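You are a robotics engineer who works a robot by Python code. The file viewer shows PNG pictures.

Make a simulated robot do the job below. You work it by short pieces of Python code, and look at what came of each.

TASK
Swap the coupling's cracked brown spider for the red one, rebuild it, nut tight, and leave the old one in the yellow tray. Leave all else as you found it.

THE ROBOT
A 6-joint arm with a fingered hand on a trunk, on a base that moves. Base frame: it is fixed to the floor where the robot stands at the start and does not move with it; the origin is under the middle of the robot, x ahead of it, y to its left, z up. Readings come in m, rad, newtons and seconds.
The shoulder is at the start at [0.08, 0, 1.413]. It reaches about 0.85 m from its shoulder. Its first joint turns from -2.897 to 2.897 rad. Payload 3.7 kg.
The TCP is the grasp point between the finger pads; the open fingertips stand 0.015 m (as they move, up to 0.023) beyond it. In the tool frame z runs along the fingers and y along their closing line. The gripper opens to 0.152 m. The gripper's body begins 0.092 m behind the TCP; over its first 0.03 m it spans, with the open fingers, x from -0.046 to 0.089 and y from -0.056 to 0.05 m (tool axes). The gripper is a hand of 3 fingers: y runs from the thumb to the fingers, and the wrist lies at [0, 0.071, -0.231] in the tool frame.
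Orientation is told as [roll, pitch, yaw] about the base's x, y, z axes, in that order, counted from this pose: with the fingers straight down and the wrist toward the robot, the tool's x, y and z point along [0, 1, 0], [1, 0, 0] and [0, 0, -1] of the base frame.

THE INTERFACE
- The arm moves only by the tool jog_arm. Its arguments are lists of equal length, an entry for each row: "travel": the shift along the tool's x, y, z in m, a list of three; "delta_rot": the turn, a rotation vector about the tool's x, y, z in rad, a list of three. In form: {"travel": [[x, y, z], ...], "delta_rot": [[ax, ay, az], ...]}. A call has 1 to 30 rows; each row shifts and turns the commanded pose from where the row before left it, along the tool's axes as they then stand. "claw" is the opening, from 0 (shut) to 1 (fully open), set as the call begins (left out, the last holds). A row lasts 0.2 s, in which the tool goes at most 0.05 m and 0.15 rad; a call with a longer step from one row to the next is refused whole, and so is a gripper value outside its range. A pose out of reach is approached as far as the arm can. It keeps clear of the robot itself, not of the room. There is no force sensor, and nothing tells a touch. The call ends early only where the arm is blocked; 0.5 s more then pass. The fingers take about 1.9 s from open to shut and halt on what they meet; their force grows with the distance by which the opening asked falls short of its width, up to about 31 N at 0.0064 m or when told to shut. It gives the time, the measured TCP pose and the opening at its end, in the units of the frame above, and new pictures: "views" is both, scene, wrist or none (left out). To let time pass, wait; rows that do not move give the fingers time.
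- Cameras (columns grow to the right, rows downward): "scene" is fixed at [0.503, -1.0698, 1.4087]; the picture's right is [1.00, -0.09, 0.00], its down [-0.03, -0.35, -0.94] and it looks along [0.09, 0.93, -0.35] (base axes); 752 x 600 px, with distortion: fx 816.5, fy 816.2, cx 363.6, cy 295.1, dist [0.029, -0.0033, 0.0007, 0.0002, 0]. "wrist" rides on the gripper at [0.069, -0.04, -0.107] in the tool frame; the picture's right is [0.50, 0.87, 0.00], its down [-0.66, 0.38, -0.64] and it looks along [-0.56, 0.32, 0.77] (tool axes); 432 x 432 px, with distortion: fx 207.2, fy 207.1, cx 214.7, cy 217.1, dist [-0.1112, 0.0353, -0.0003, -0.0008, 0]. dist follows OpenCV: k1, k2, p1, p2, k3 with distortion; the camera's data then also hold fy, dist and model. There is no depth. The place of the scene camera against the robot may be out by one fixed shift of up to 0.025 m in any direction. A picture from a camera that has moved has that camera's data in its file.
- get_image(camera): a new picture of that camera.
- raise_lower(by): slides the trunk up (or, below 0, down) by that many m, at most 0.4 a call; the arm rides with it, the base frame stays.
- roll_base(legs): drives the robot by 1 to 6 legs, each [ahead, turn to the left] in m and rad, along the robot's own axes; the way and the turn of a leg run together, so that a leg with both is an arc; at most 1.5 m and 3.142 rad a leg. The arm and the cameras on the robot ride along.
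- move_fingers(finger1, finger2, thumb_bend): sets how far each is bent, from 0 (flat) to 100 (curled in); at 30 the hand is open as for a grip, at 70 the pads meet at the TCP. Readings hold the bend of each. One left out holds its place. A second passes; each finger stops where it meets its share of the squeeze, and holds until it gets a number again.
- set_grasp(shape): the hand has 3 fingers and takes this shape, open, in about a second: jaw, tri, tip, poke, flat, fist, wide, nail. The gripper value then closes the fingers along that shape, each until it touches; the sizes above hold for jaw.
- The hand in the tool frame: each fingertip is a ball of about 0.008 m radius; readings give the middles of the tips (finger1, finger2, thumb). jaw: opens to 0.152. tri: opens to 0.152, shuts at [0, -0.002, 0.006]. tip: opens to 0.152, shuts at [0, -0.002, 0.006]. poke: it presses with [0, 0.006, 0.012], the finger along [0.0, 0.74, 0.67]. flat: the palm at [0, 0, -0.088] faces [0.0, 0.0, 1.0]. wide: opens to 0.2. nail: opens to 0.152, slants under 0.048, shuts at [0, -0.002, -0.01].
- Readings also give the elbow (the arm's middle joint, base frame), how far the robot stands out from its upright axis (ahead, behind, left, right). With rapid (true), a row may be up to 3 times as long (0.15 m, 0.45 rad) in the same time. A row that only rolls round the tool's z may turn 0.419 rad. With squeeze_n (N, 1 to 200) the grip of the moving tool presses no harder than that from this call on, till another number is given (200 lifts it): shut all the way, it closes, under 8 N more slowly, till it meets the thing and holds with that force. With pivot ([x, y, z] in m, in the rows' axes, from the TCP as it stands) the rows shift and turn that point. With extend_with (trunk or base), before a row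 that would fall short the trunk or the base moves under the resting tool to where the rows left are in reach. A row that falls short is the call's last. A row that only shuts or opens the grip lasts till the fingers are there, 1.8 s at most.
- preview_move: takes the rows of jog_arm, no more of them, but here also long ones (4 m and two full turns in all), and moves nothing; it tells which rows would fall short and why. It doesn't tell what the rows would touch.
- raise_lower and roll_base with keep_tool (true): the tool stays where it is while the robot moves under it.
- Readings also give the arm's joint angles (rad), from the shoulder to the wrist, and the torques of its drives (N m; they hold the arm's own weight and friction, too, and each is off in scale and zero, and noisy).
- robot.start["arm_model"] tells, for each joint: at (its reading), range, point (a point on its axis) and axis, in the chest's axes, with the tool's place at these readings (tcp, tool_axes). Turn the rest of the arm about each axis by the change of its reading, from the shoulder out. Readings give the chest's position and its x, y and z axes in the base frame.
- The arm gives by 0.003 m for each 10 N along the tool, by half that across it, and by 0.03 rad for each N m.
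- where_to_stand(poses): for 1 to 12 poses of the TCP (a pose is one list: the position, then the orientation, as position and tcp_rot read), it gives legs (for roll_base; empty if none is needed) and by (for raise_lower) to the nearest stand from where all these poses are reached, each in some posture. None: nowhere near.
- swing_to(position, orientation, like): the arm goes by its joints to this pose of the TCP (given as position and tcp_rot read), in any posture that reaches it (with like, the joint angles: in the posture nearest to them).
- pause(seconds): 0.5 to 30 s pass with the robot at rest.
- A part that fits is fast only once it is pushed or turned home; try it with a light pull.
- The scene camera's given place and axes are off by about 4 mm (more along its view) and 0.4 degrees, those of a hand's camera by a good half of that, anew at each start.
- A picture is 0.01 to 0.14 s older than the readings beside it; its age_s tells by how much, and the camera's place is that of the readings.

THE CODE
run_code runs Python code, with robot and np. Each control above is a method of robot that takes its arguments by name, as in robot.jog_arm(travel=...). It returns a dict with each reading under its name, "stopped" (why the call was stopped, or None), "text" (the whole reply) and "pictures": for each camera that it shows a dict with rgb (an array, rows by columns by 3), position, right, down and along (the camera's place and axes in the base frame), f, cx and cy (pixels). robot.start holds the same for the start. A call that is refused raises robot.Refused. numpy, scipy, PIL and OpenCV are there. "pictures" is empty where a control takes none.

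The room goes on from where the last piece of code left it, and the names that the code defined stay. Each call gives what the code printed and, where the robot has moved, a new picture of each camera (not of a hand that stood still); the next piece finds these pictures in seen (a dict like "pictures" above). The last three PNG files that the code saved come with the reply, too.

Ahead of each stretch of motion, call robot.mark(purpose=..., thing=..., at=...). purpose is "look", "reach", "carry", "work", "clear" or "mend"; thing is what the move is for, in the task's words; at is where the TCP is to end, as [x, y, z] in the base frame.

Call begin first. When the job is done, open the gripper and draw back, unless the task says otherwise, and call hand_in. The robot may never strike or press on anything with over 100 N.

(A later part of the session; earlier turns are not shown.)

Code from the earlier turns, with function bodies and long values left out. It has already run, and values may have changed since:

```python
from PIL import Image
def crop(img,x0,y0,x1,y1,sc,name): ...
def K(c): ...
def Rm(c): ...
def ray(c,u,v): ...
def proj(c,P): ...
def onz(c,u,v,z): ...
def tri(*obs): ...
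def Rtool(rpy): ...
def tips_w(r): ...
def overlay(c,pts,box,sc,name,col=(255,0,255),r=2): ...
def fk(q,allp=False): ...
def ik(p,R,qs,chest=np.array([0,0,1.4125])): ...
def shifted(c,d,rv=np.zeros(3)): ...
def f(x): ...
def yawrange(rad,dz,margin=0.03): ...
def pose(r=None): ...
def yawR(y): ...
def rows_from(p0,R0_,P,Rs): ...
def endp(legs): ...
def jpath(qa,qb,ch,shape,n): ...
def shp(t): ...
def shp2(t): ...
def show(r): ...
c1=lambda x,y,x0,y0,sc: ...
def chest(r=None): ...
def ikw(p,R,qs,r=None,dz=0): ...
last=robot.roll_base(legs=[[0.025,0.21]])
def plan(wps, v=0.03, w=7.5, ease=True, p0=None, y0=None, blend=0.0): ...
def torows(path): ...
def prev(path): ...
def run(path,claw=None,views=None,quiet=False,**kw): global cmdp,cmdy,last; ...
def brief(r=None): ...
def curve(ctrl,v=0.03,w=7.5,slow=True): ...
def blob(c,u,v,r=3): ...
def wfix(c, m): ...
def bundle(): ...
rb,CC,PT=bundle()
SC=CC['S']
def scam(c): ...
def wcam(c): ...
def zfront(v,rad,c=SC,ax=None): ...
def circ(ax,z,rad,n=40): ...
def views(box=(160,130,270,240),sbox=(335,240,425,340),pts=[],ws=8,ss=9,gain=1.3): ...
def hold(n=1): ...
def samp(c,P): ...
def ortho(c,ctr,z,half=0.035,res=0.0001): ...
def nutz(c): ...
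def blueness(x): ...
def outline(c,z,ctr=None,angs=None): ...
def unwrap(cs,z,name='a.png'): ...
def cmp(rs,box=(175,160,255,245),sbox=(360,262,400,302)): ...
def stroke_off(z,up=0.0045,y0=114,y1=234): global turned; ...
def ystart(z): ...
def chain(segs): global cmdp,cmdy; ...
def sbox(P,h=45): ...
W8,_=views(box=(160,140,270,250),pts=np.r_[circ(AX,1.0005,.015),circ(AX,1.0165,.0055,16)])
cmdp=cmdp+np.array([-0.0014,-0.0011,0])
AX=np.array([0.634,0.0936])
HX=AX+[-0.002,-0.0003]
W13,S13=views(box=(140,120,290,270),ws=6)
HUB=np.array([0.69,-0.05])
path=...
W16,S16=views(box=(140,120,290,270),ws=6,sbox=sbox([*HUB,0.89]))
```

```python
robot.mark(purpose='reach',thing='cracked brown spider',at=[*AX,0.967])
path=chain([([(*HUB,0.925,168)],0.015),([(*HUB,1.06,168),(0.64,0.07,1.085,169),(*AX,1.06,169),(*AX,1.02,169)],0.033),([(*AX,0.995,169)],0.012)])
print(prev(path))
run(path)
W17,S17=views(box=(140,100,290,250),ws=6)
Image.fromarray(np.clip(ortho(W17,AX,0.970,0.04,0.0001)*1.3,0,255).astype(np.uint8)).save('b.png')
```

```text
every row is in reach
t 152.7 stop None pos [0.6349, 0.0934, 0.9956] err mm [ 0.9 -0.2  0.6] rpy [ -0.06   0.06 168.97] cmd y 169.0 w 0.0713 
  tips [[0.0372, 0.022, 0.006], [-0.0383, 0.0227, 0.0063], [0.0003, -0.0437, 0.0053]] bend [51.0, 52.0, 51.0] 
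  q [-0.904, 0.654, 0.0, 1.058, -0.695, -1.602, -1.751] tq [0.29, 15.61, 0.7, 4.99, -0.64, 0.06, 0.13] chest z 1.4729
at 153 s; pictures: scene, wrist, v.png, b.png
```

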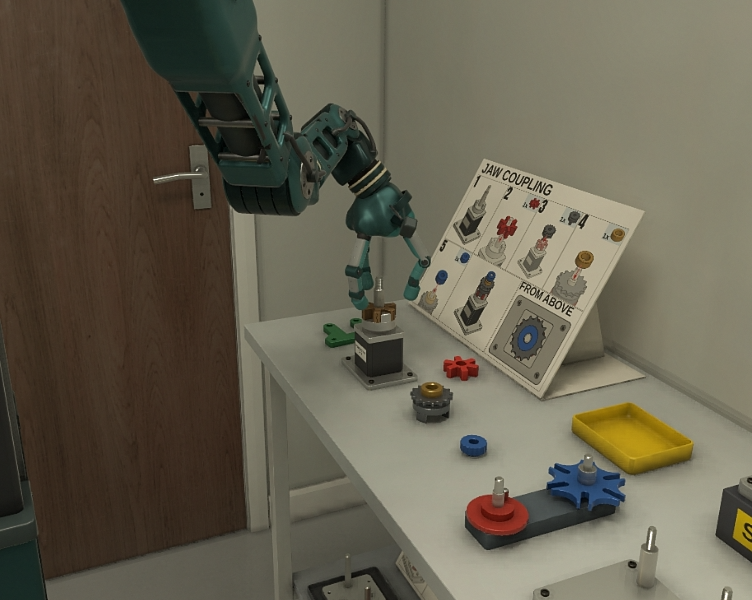

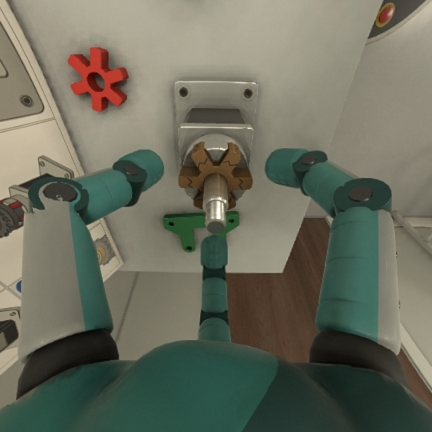

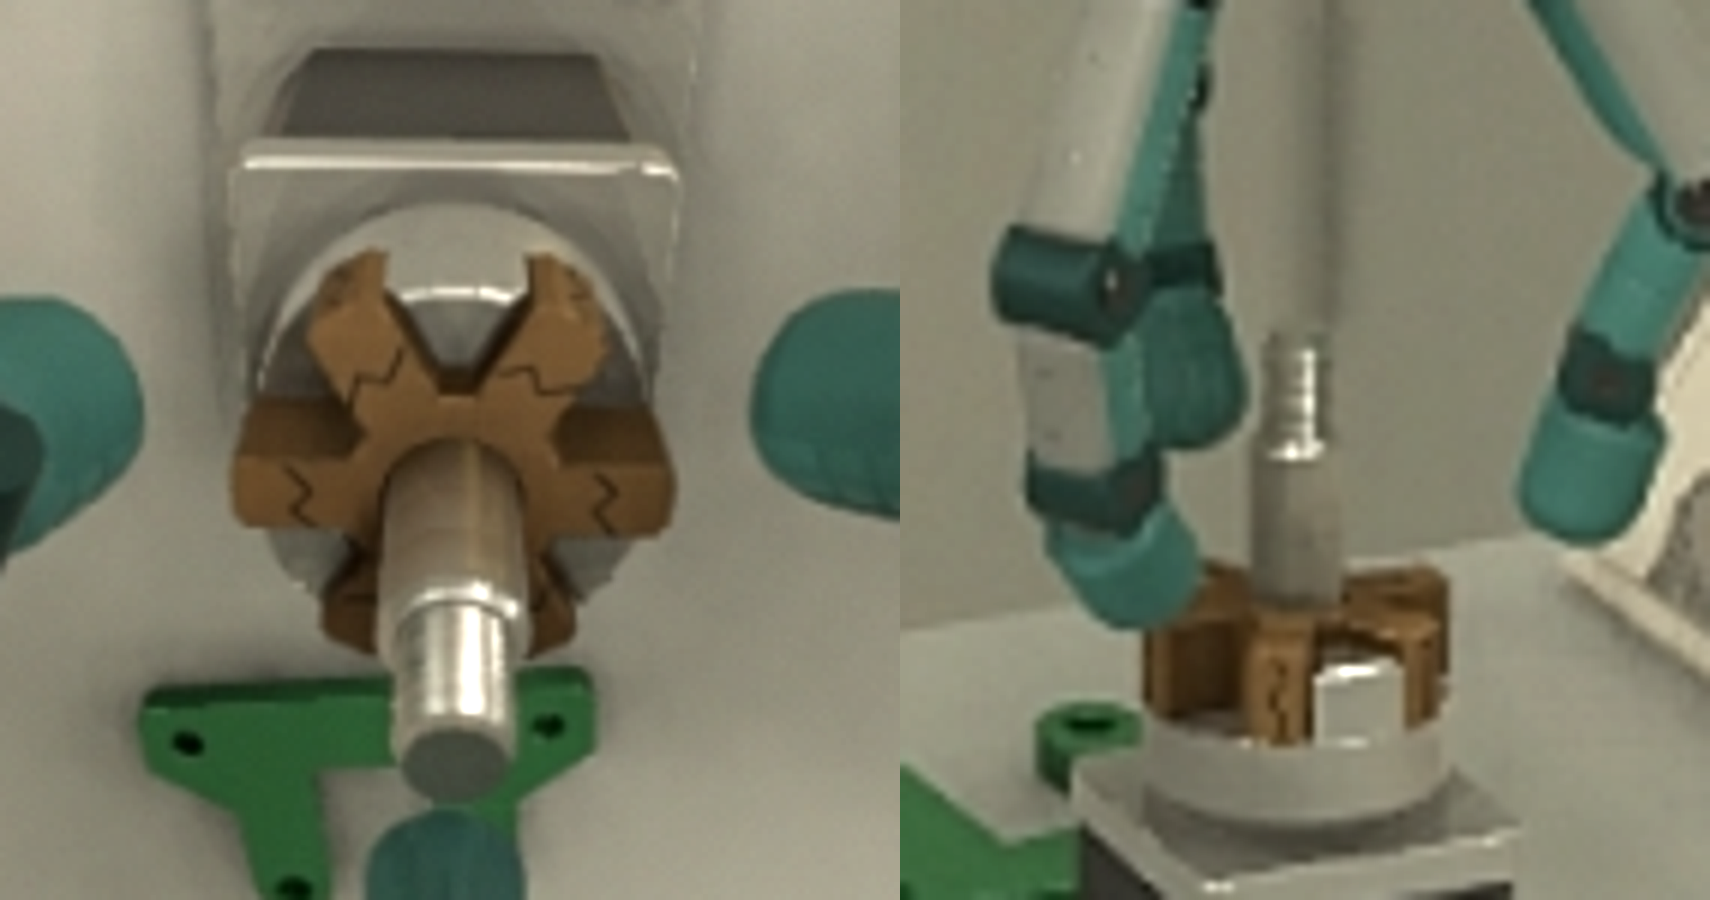

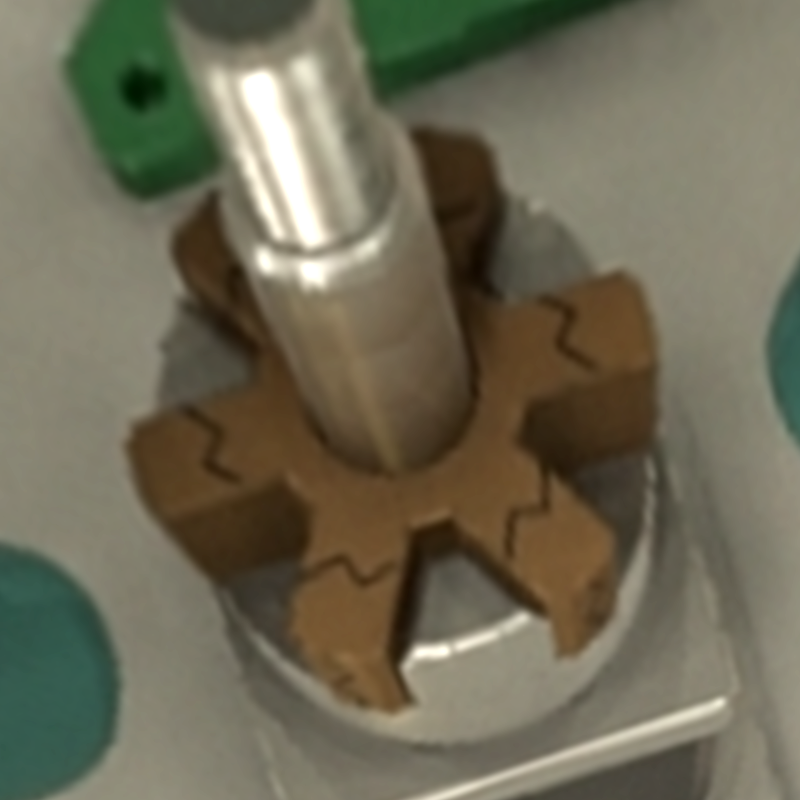

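```python
run(plan([(0.6335,0.0936,0.9672,168)],v=0.008),claw=0.40,quiet=True);brief()
run(hold(),claw=0,squeeze_n=15)
W18,S18=views(box=(140,110,290,260),ws=6);REFo=(W18,S18,last)
```

```text
t 154.0 stop None pos [0.632, 0.0955, 0.9655] err mm [-1.5  1.9 -1.7] rpy [ -0.06   0.   167.82] cmd y 168.0 w 0.0606 
  tips [[0.033, 0.0194, 0.0062], [-0.033, 0.0199, 0.006], [0.0002, -0.0379, 0.0059]] bend [54.0, 54.0, 54.0] 
  q [-0.906, 0.667, 0.0, 0.922, -0.696, -1.52, -1.658] tq [-0.07, 15.83, 0.86, 5.25, -0.65, -0.17, 0.04] chest z 1.4729
t 155.9 stop None pos [0.634, 0.0938, 0.9661] err mm [ 0.5  0.2 -1.1] rpy [ -0.06  -0.11 167.82] cmd y 168.0 w 0.0338 
  tips [[0.0243, 0.0135, 0.0051], [-0.0226, 0.0128, 0.0065], [-0.0001, -0.0239, 0.0068]] bend [60.0, 60.0, 61.0] 
  q [-0.906, 0.667, 0.0, 0.923, -0.695, -1.522, -1.66] tq [-0.06, 15.67, 0.87, 4.22, -0.35, -0.24, 0.03] chest z 1.4735
at 156 s; pictures: scene, wrist, v.png
```

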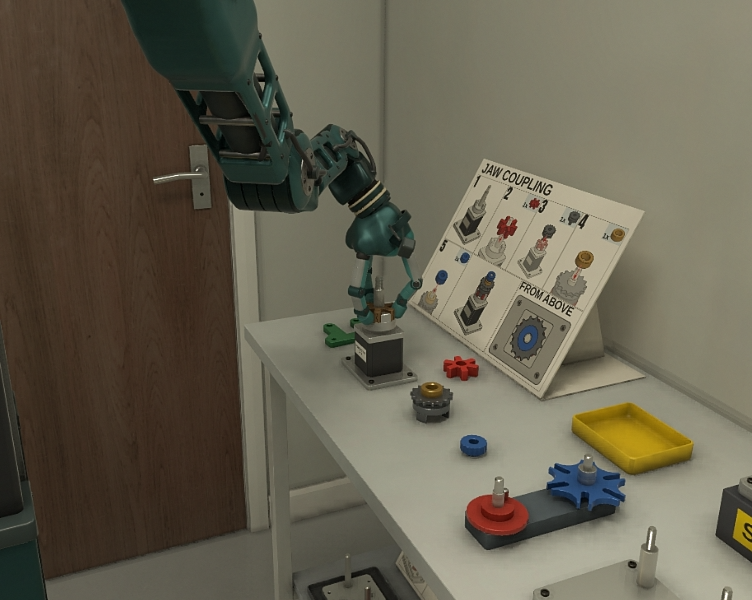

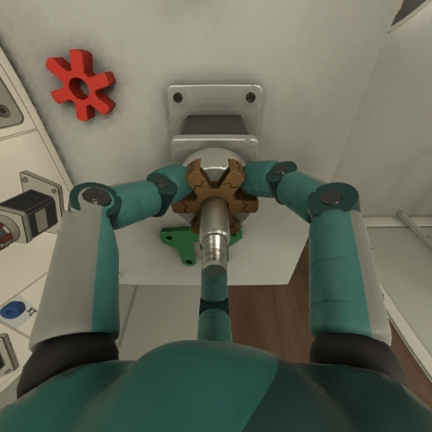

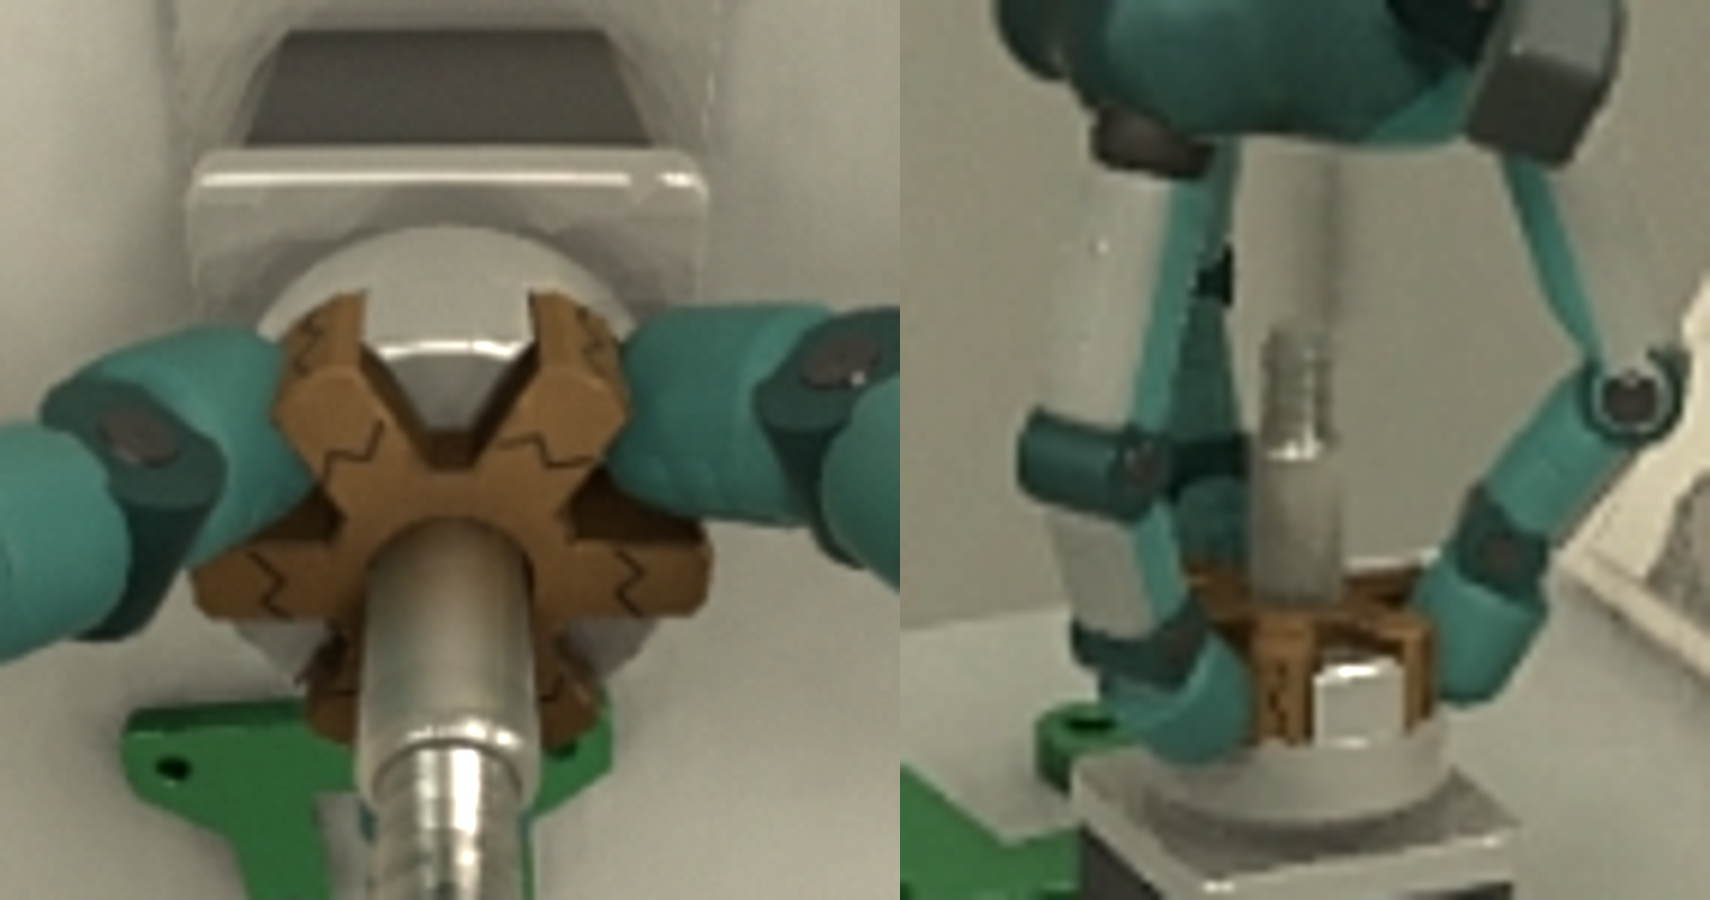

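```python
robot.mark(purpose='carry',thing='cracked brown spider',at=[0.933,-0.154,0.88])
run(plan([(0.6335,0.0936,0.973,168,0.003),(0.6335,0.0936,0.995,168,0.006)]))
W19,S19=views(box=(140,110,290,260),ws=6)
```

```text
t 157.4 stop None pos [0.6346, 0.0936, 0.9921] err mm [ 1.1  0.  -2.9] rpy [ -0.06   0.   167.82] cmd y 168.0 w 0.0316 
  tips [[0.0181, 0.0115, 0.004], [-0.0178, 0.011, 0.0041], [-0.0001, -0.0178, 0.004]] bend [63.0, 64.0, 63.0] 
  q [-0.906, 0.656, 0.0, 1.047, -0.696, -1.609, -1.733] tq [0.27, 16.06, 0.69, 4.92, -0.68, -0.25, -0.03] chest z 1.4735
at 157 s; pictures: scene, wrist, v.png
```

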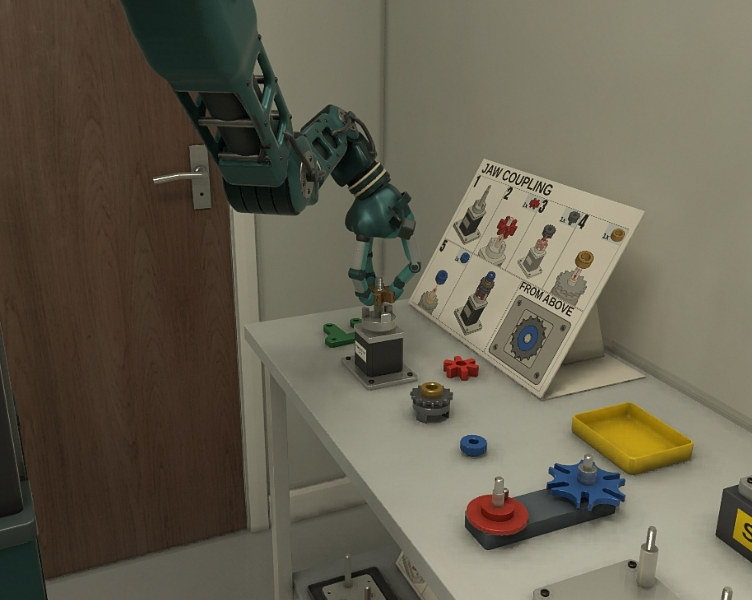

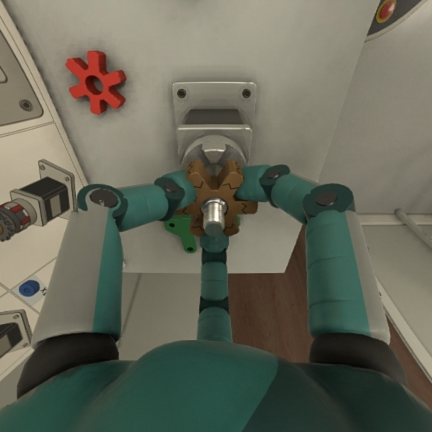

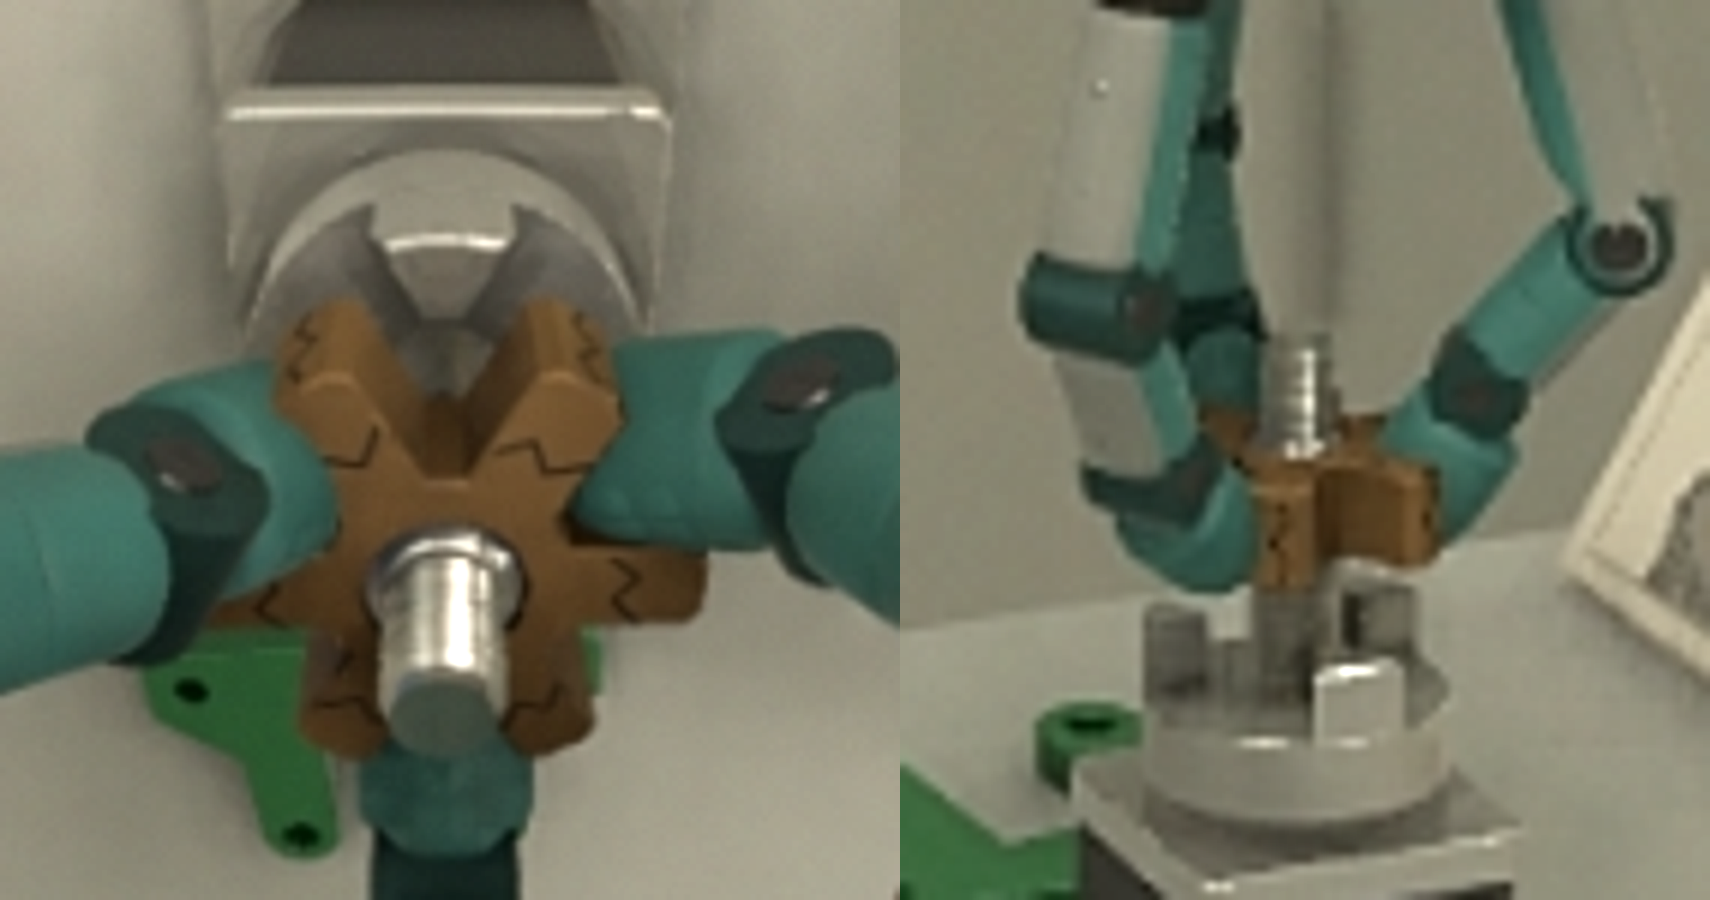

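```python
bl=onz(SC,410,304,0.861);br=onz(SC,541,400,0.861);e=(bl-br)/np.linalg.norm(bl-br);nn=np.array([e[1],-e[0],0]);print(bl,br,nn)
def onplane(c,u,v,p0,n):
    o,d=ray(c,u,v);return o+d*((p0-o)@n)/(d@n)
tr=onplane(SC,645,210,br,e);tl_=onplane(SC,485,159,bl,e);print(tr,tl_,'lean',np.degrees(np.arctan2((tr-br)@nn,tr[2]-br[2])))
print('board foot from wrist',[ (onz(W18,u,v,0.861)-br)@nn for u,v in [(45,128),(10,65)]])
RED=np.array([0.7604,0.077]);print('red to board foot',(br[:2]-RED)@nn[:2])
T4=np.array([PT[k] for k in('tr1','tr2','tr3','tr4')]);TC=T4.mean(0);print(TC,np.linalg.norm(np.diff(np.r_[T4,T4[:1]],axis=0),axis=1))
TR=TC[:2]-0.008*nn[:2]
path=chain([([(0.6335,0.0936,1.042,168)],0.01),([(0.6335,0.0936,1.07,168),(0.72,-0.09,1.06,178),(*TR,1.04,190),(*TR,1.0,190)],0.035,True)])
print(len(path),prev(path))
for nm,pp,y,dz in [('tray hi',[*TR,1.0],190,0),('tray',[*TR,0.878],190,-0.1),('red',[*RED,0.875],182,-0.1),('red hi',[*RED,0.95],182,-0.1),('ax',[*AX,1.05],168,-0.1),('ax',[*AX,1.05],168,0),('hub',[*HUB,0.888],168,0)]:
    print(nm,ikw(pp,yawR(y),[-0.5,0.6,0,1.0,-0.4,-1.4,-2.3],dz=dz))
```

```text
[0.7262 0.3756 0.861 ] [ 0.8573 -0.0242  0.861 ] [0.9502 0.3116 0.    ]
[0.9985 0.0222 1.1271] [0.8667 0.4217 1.1245] lean 29.186678800995864
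board foot from wrist [np.float64(-0.0023446065892085504), np.float64(-0.00032496522124294197)]
red to board foot 0.060571464892061104
[ 0.9333 -0.1539  0.8847] [0.0928 0.1157 0.0913 0.1146]
18 every row is in reach
tray hi (array([-0.0675,  0.6125,  0.    ,  1.1525, -0.1782, -1.0885, -2.8674]), np.float64(5.204632366268765e-16))
tray (array([-0.0675,  0.6108,  0.    ,  1.0722, -0.1868, -1.0079, -2.8502]), np.float64(4.0664206586987156e-16))
red (array([-0.654 ,  0.777 ,  0.    ,  0.7397, -0.6193, -1.1563, -2.0177]), np.float64(4.195377111349473e-16))
red hi (array([-0.654 ,  0.7635,  0.    ,  1.0521, -0.5689, -1.4046, -2.1918]), np.float64(2.6478727038924133e-16))
ax (array([-0.9032,  0.7901,  0.    ,  1.3958, -0.7662, -1.9686, -2.0631]), np.float64(4.221878491744442e-16))
ax (array([-0.9033,  0.6802,  0.    ,  1.2156, -0.7077, -1.7531, -1.8601]), np.float64(1.785275714825058e-16))
hub (array([-0.6532,  0.2953,  0.    ,  1.2617, -0.6687, -1.3351, -1.8379]), np.float64(1.6801075133070977e-16))
at 157 s; pictures: scene, wrist
```

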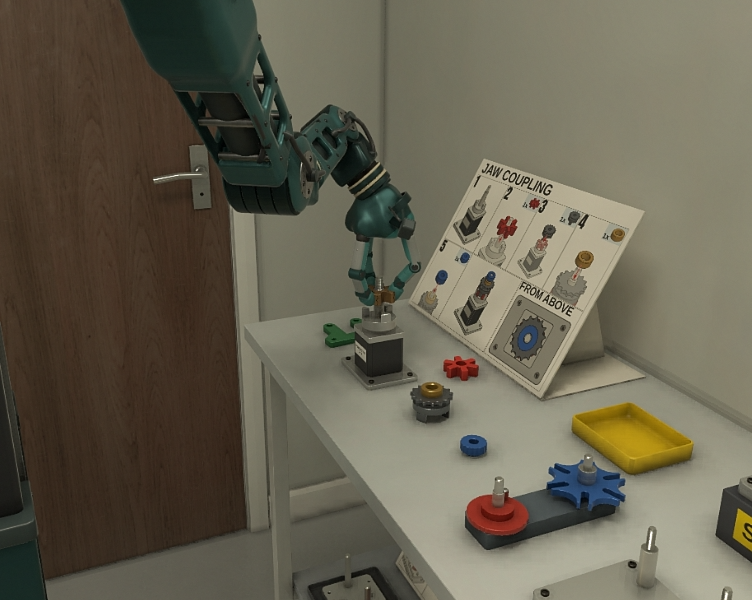

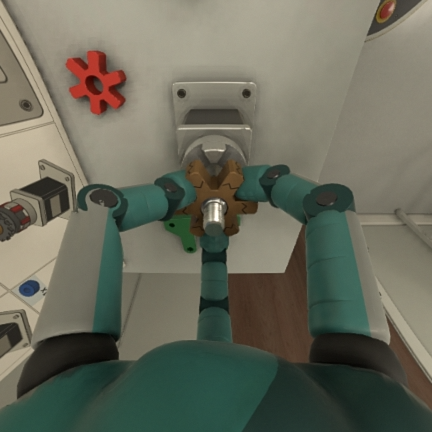

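```python
robot.mark(purpose='carry',thing='cracked brown spider',at=[*TR,0.88])
run(path,views='wrist');Wt=wcam(last['pictures']['wrist'])
rim=np.vstack([T4[i]+(T4[(i+1)%4]-T4[i])*np.linspace(0,1,12)[:,None] for i in range(4)])
overlay(Wt,rim,(100,60,330,290),4,'a.png');
```

```text
t 161.5 stop None pos [0.9256, -0.1577, 0.997] err mm [-0.1 -1.4 -3. ] rpy [  0.11   0.06 189.49] cmd y 190.0 w 0.0308 
  tips [[0.0181, 0.0115, 0.004], [-0.0179, 0.0099, 0.0035], [-0.0003, -0.0173, 0.0037]] bend [64.0, 64.0, 63.0] 
  q [-0.066, 0.607, 0.0, 1.15, -0.187, -1.082, -2.857] tq [-0.25, 15.76, 0.74, 5.97, -0.3, 0.55, 0.12] chest z 1.4735
at 161 s; pictures: scene, wrist, a.png
```

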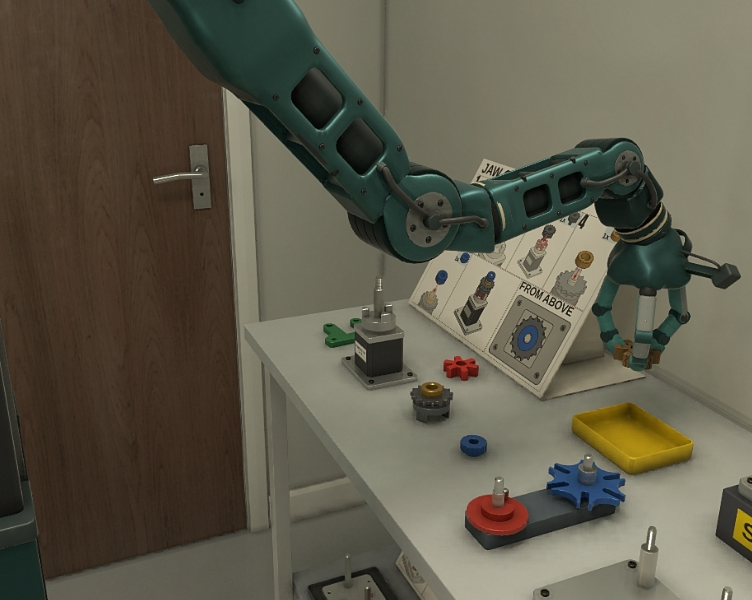

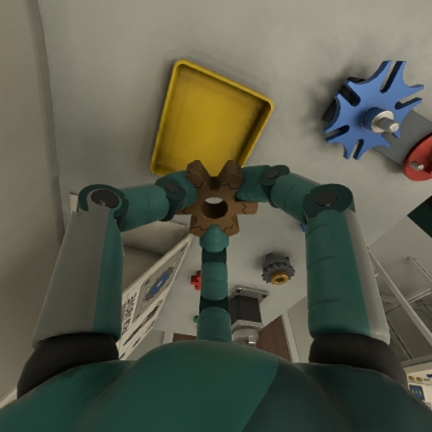

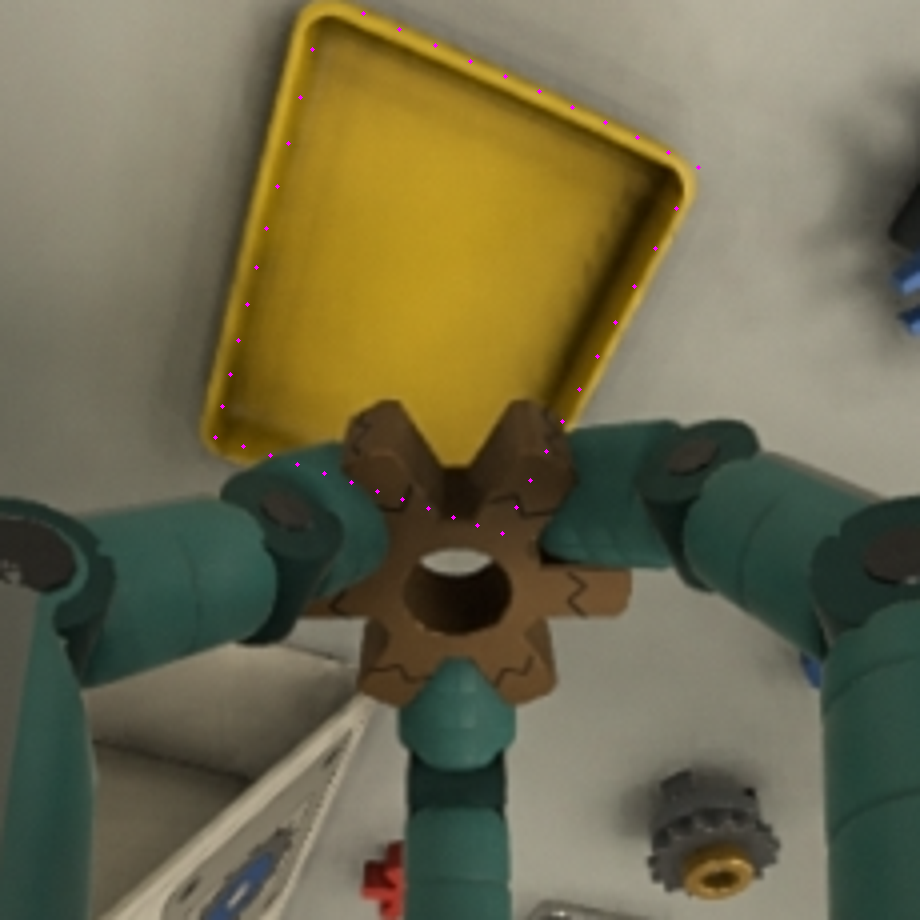

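```python
last=robot.raise_lower(by=-0.10);cmdp=cmdp+[0,0,-0.10];brief()
zerr=last['position'][2]-cmdp[2]
run(plan([(*(TR+0.001*nn[:2]),0.8785-min(zerr,0)*0.5,190)],v=0.006))
_=views(box=(110,90,320,300),ws=4,sbox=(570,360,700,480),ss=7)
```

```text
t 163.3 stop None pos [0.9265, -0.1571, 0.898] err mm [ 0.8 -0.8 -2. ] rpy [  0.11   0.17 189.49] cmd y 190.0 w 0.031 
  tips [[0.0181, 0.0115, 0.004], [-0.0179, 0.0099, 0.0035], [-0.0003, -0.0174, 0.0037]] bend [64.0, 64.0, 63.0] 
  q [-0.068, 0.606, 0.0, 1.15, -0.187, -1.08, -2.855] tq [0.25, 15.84, 0.87, 5.31, -0.28, 0.58, 0.09] chest z 1.3741
t 164.6 stop None pos [0.9262, -0.1566, 0.878] err mm [-0.4 -0.6 -1.5] rpy [  0.11   0.17 189.49] cmd y 190.0 w 0.0313 
  tips [[0.0181, 0.0115, 0.004], [-0.018, 0.0111, 0.0035], [-0.0003, -0.0174, 0.0037]] bend [64.0, 64.0, 63.0] 
  q [-0.068, 0.607, 0.0, 1.073, -0.195, -1.004, -2.838] tq [0.04, 15.29, 0.69, 4.64, -0.11, 0.32, 0.07] chest z 1.3741
at 165 s; pictures: scene, wrist, v.png
```

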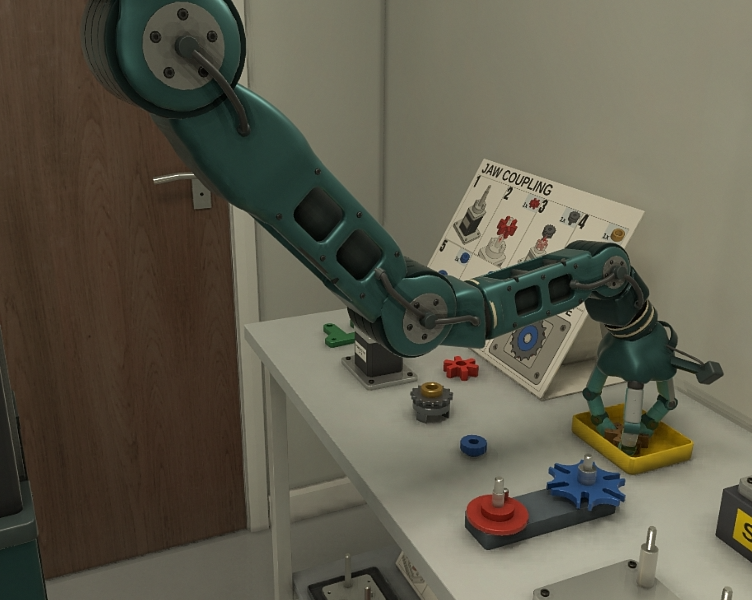

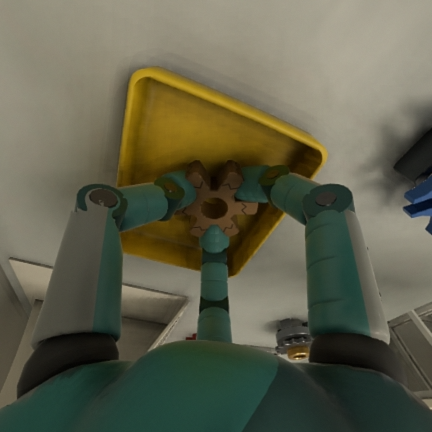

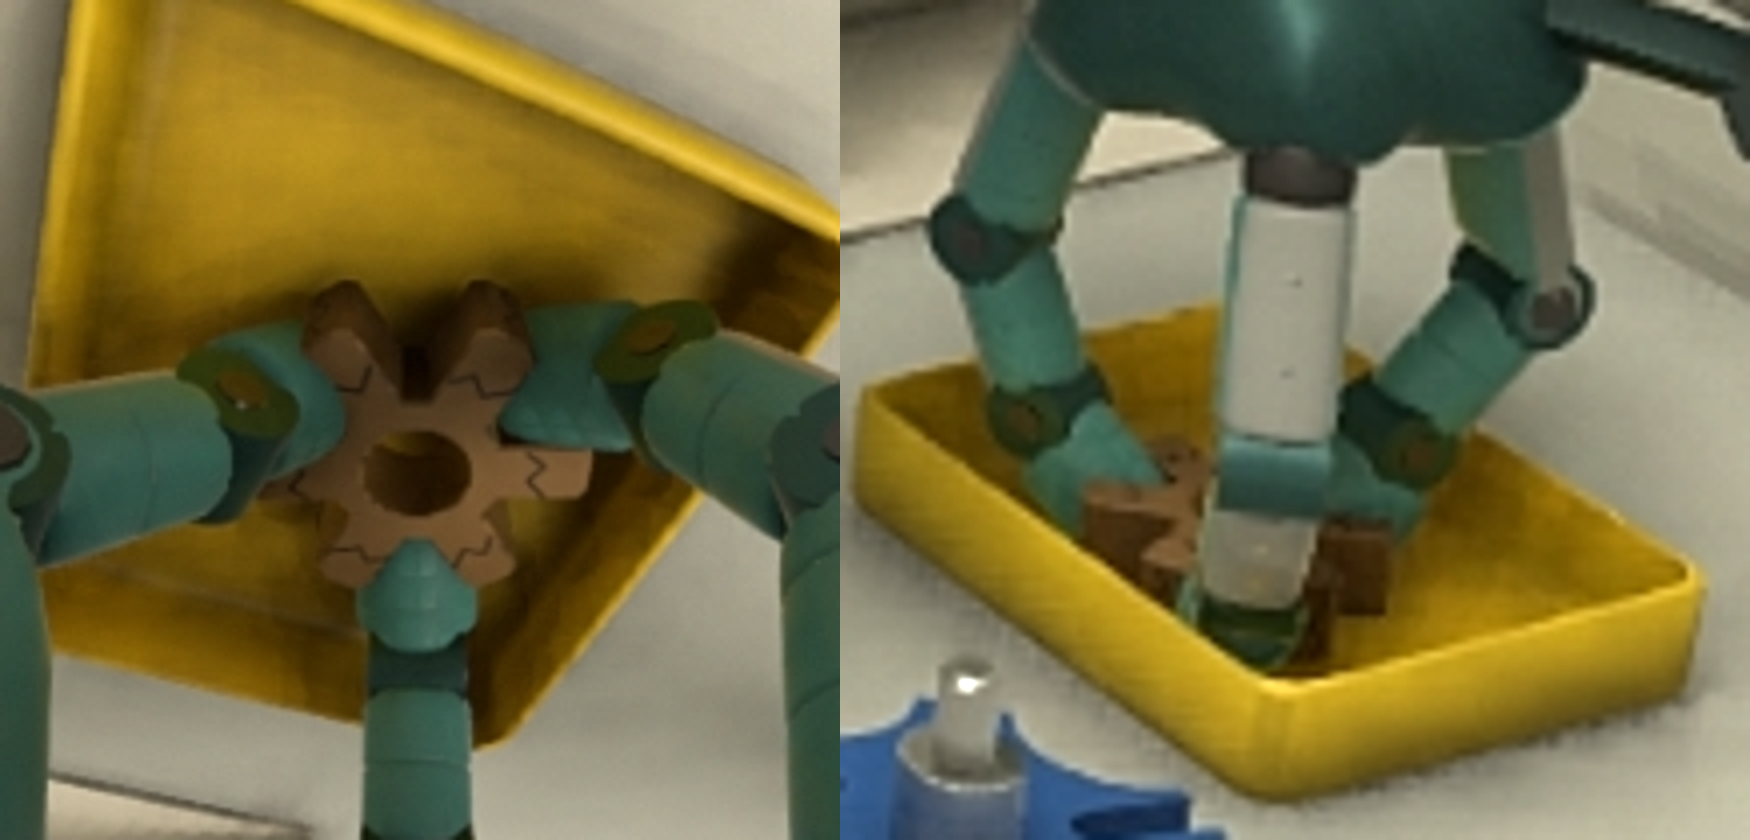

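```python
robot.mark(purpose='clear',thing='cracked brown spider',at=[*TR,0.92])
t0=cmdp.copy()
run(plan([(t0[0],t0[1],t0[2]-0.001,190)]).repeat(3,0),claw=0.31)
_=views(box=(110,90,320,300),ws=4,sbox=(570,360,700,480),ss=7)
```

```text
t 165.7 stop None pos [0.9266, -0.1571, 0.8789] err mm [-0.  -1.1  0.4] rpy [ -0.06   0.52 189.43] cmd y 190.0 w 0.0508 
  tips [[0.0267, 0.0152, 0.0048], [-0.0268, 0.0151, 0.0051], [0.0005, -0.0326, 0.0048]] bend [58.0, 59.0, 57.0] 
  q [-0.068, 0.607, 0.0, 1.072, -0.195, -1.002, -2.838] tq [0.23, 13.36, 0.69, 4.23, -0.1, -0.05, 0.08] chest z 1.3737
at 166 s; pictures: scene, wrist, v.png
```

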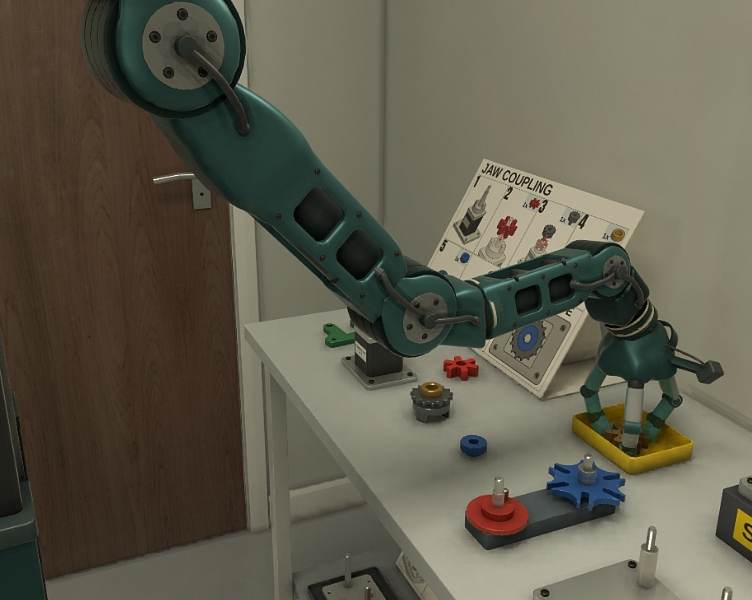

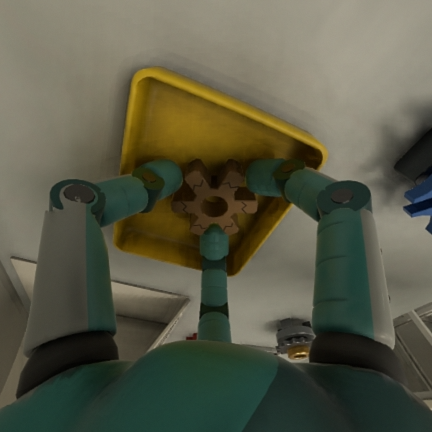

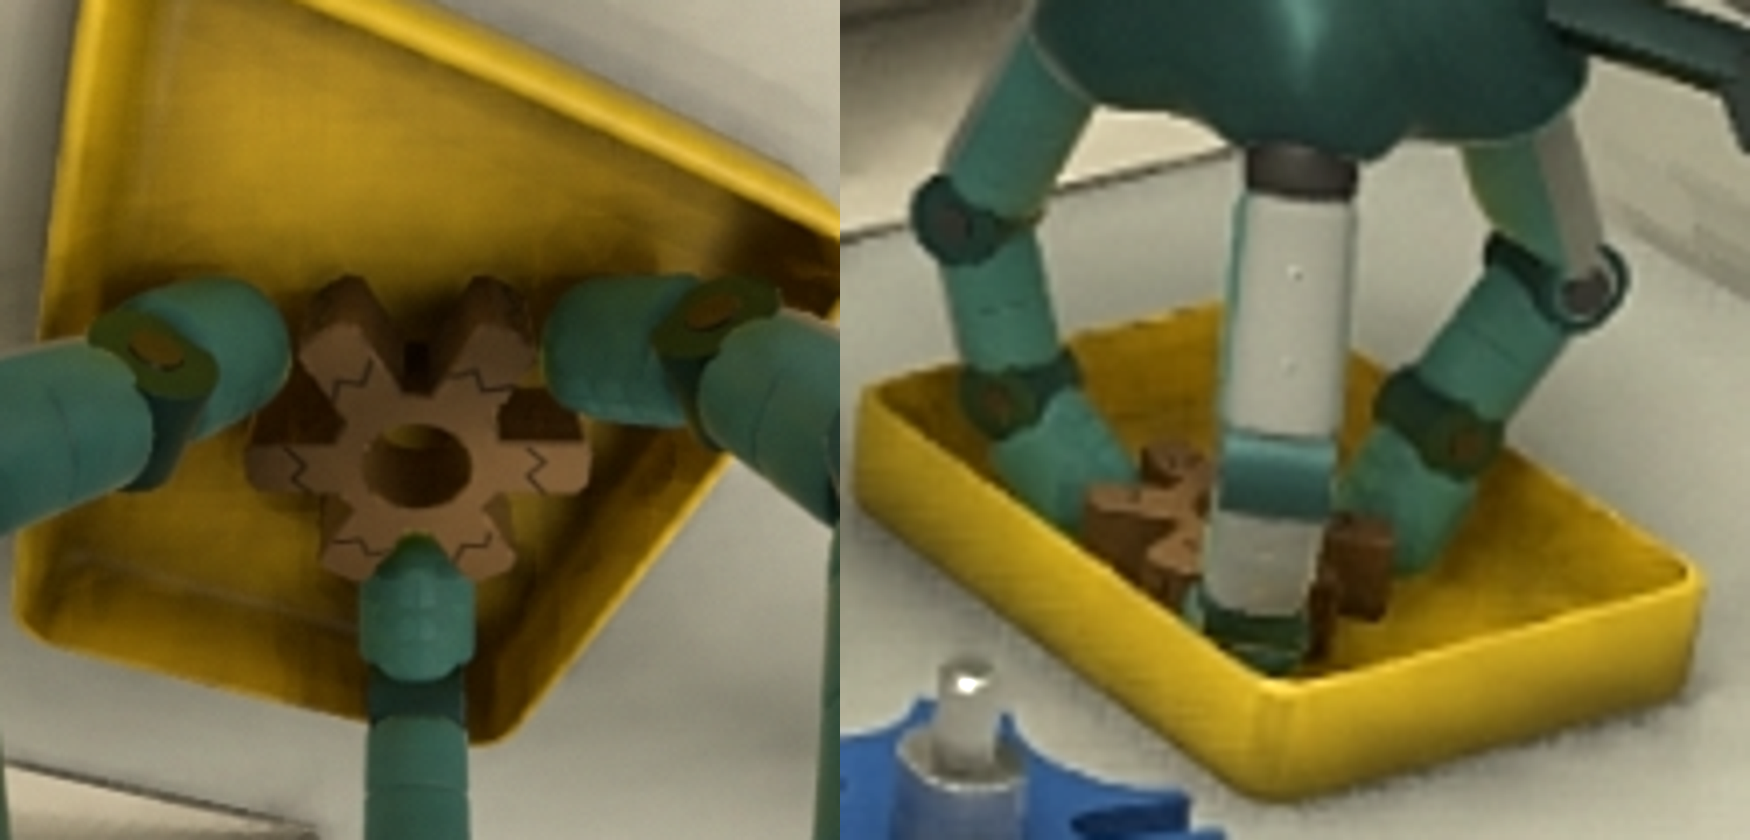

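```python
up=(tr-br)/np.linalg.norm(tr-br);Lb=np.linalg.norm(bl-br);Hb=np.linalg.norm(tr-br)
SPH=[(np.array([np.cos(a)*r_,np.sin(a)*r_,z_]),rad) for a in np.radians([30,150,270]) for r_,z_,rad in [(0.04,0.003,0.012),(0.047,-0.014,0.012),(0.06,-0.045,0.013),(0.04,-0.09,0.02)]]+[(np.array([0,0,-0.115]),0.056),(np.array([0.083,-0.048,-0.122]),0.022)]
def boardclear(path):
    m=9
    for a in path:
        R=yawR(a[3])
        for c,rad in SPH:
            P=a[:3]+R@c;d=P-br;q=br+e*np.clip(d@e,0,Lb)+up*np.clip(d@up,0,Hb);m=min(m,np.linalg.norm(P-q)-rad)
    return m
path=chain([([(t0[0],t0[1],0.912,190)],0.011),([(t0[0],t0[1],0.965,190),(0.76,-0.16,0.98,186),(0.745,0.05,0.98,182),(*RED,0.95,182),(*RED,0.91,182)],0.035,True)])
print(boardclear(path),boardclear([np.r_[RED,0.875,182]]),len(path),prev(path));print(path)
```

```text
0.0297709311865709 0.012732015811775625 16 every row is in reach
[[  0.9266  -0.156    0.8869 190.    ]
 [  0.9266  -0.156    0.8953 190.    ]
 [  0.9266  -0.156    0.9036 190.    ]
 [  0.9266  -0.156    0.912  190.    ]
 [  0.9188  -0.1555   0.9295 189.7994]
 [  0.8923  -0.1488   0.9471 189.0367]
 [  0.8643  -0.1354   0.9574 188.1219]
 [  0.8384  -0.1165   0.9638 187.1636]
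 [  0.8156  -0.0932   0.9675 186.2094]
 [  0.7965  -0.0666   0.9689 185.2883]
 [  0.7811  -0.0377   0.9681 184.4198]
 [  0.7695  -0.0073   0.9649 183.6192]
 [  0.7618   0.0239   0.9586 182.9051]
 [  0.7584   0.0542   0.9468 182.3189]
 [  0.7598   0.0754   0.923  182.0114]
 [  0.7604   0.077    0.91   182.    ]]
at 166 s; pictures: scene, wrist
```

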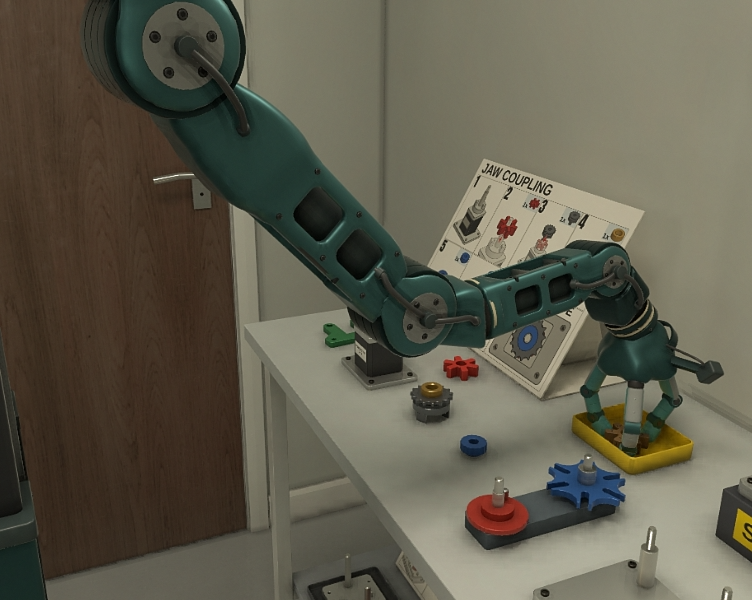

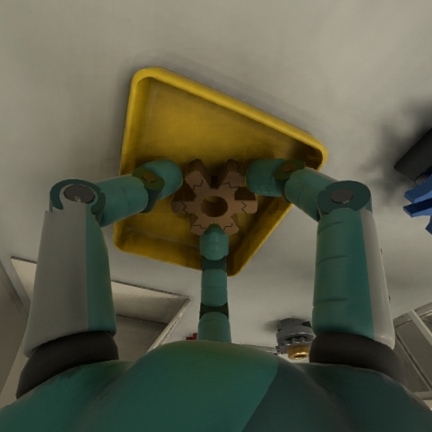

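```python
robot.mark(purpose='reach',thing='red spider',at=[*RED,0.875])
run(path)
W20,S20=views(box=(140,100,290,250),ws=6,sbox=sbox([*RED,0.89]))
Image.fromarray(np.clip(ortho(W20,RED,0.878,0.04,0.0001)*1.3,0,255).astype(np.uint8)).save('b.png')
```

```text
t 169.4 stop None pos [0.7612, 0.0748, 0.9091] err mm [ 0.8 -2.2 -0.9] rpy [ -0.23   0.06 182.04] cmd y 182.0 w 0.0478 
  tips [[0.0275, 0.016, 0.0064], [-0.0282, 0.0161, 0.0055], [0.0001, -0.0323, 0.0057]] bend [58.0, 57.0, 58.0] 
  q [-0.653, 0.744, 0.0, 0.932, -0.585, -1.283, -2.114] tq [-0.01, 16.75, 0.89, 5.69, -0.56, 0.22, 0.15] chest z 1.3752
at 169 s; pictures: scene, wrist, v.png, b.png
```

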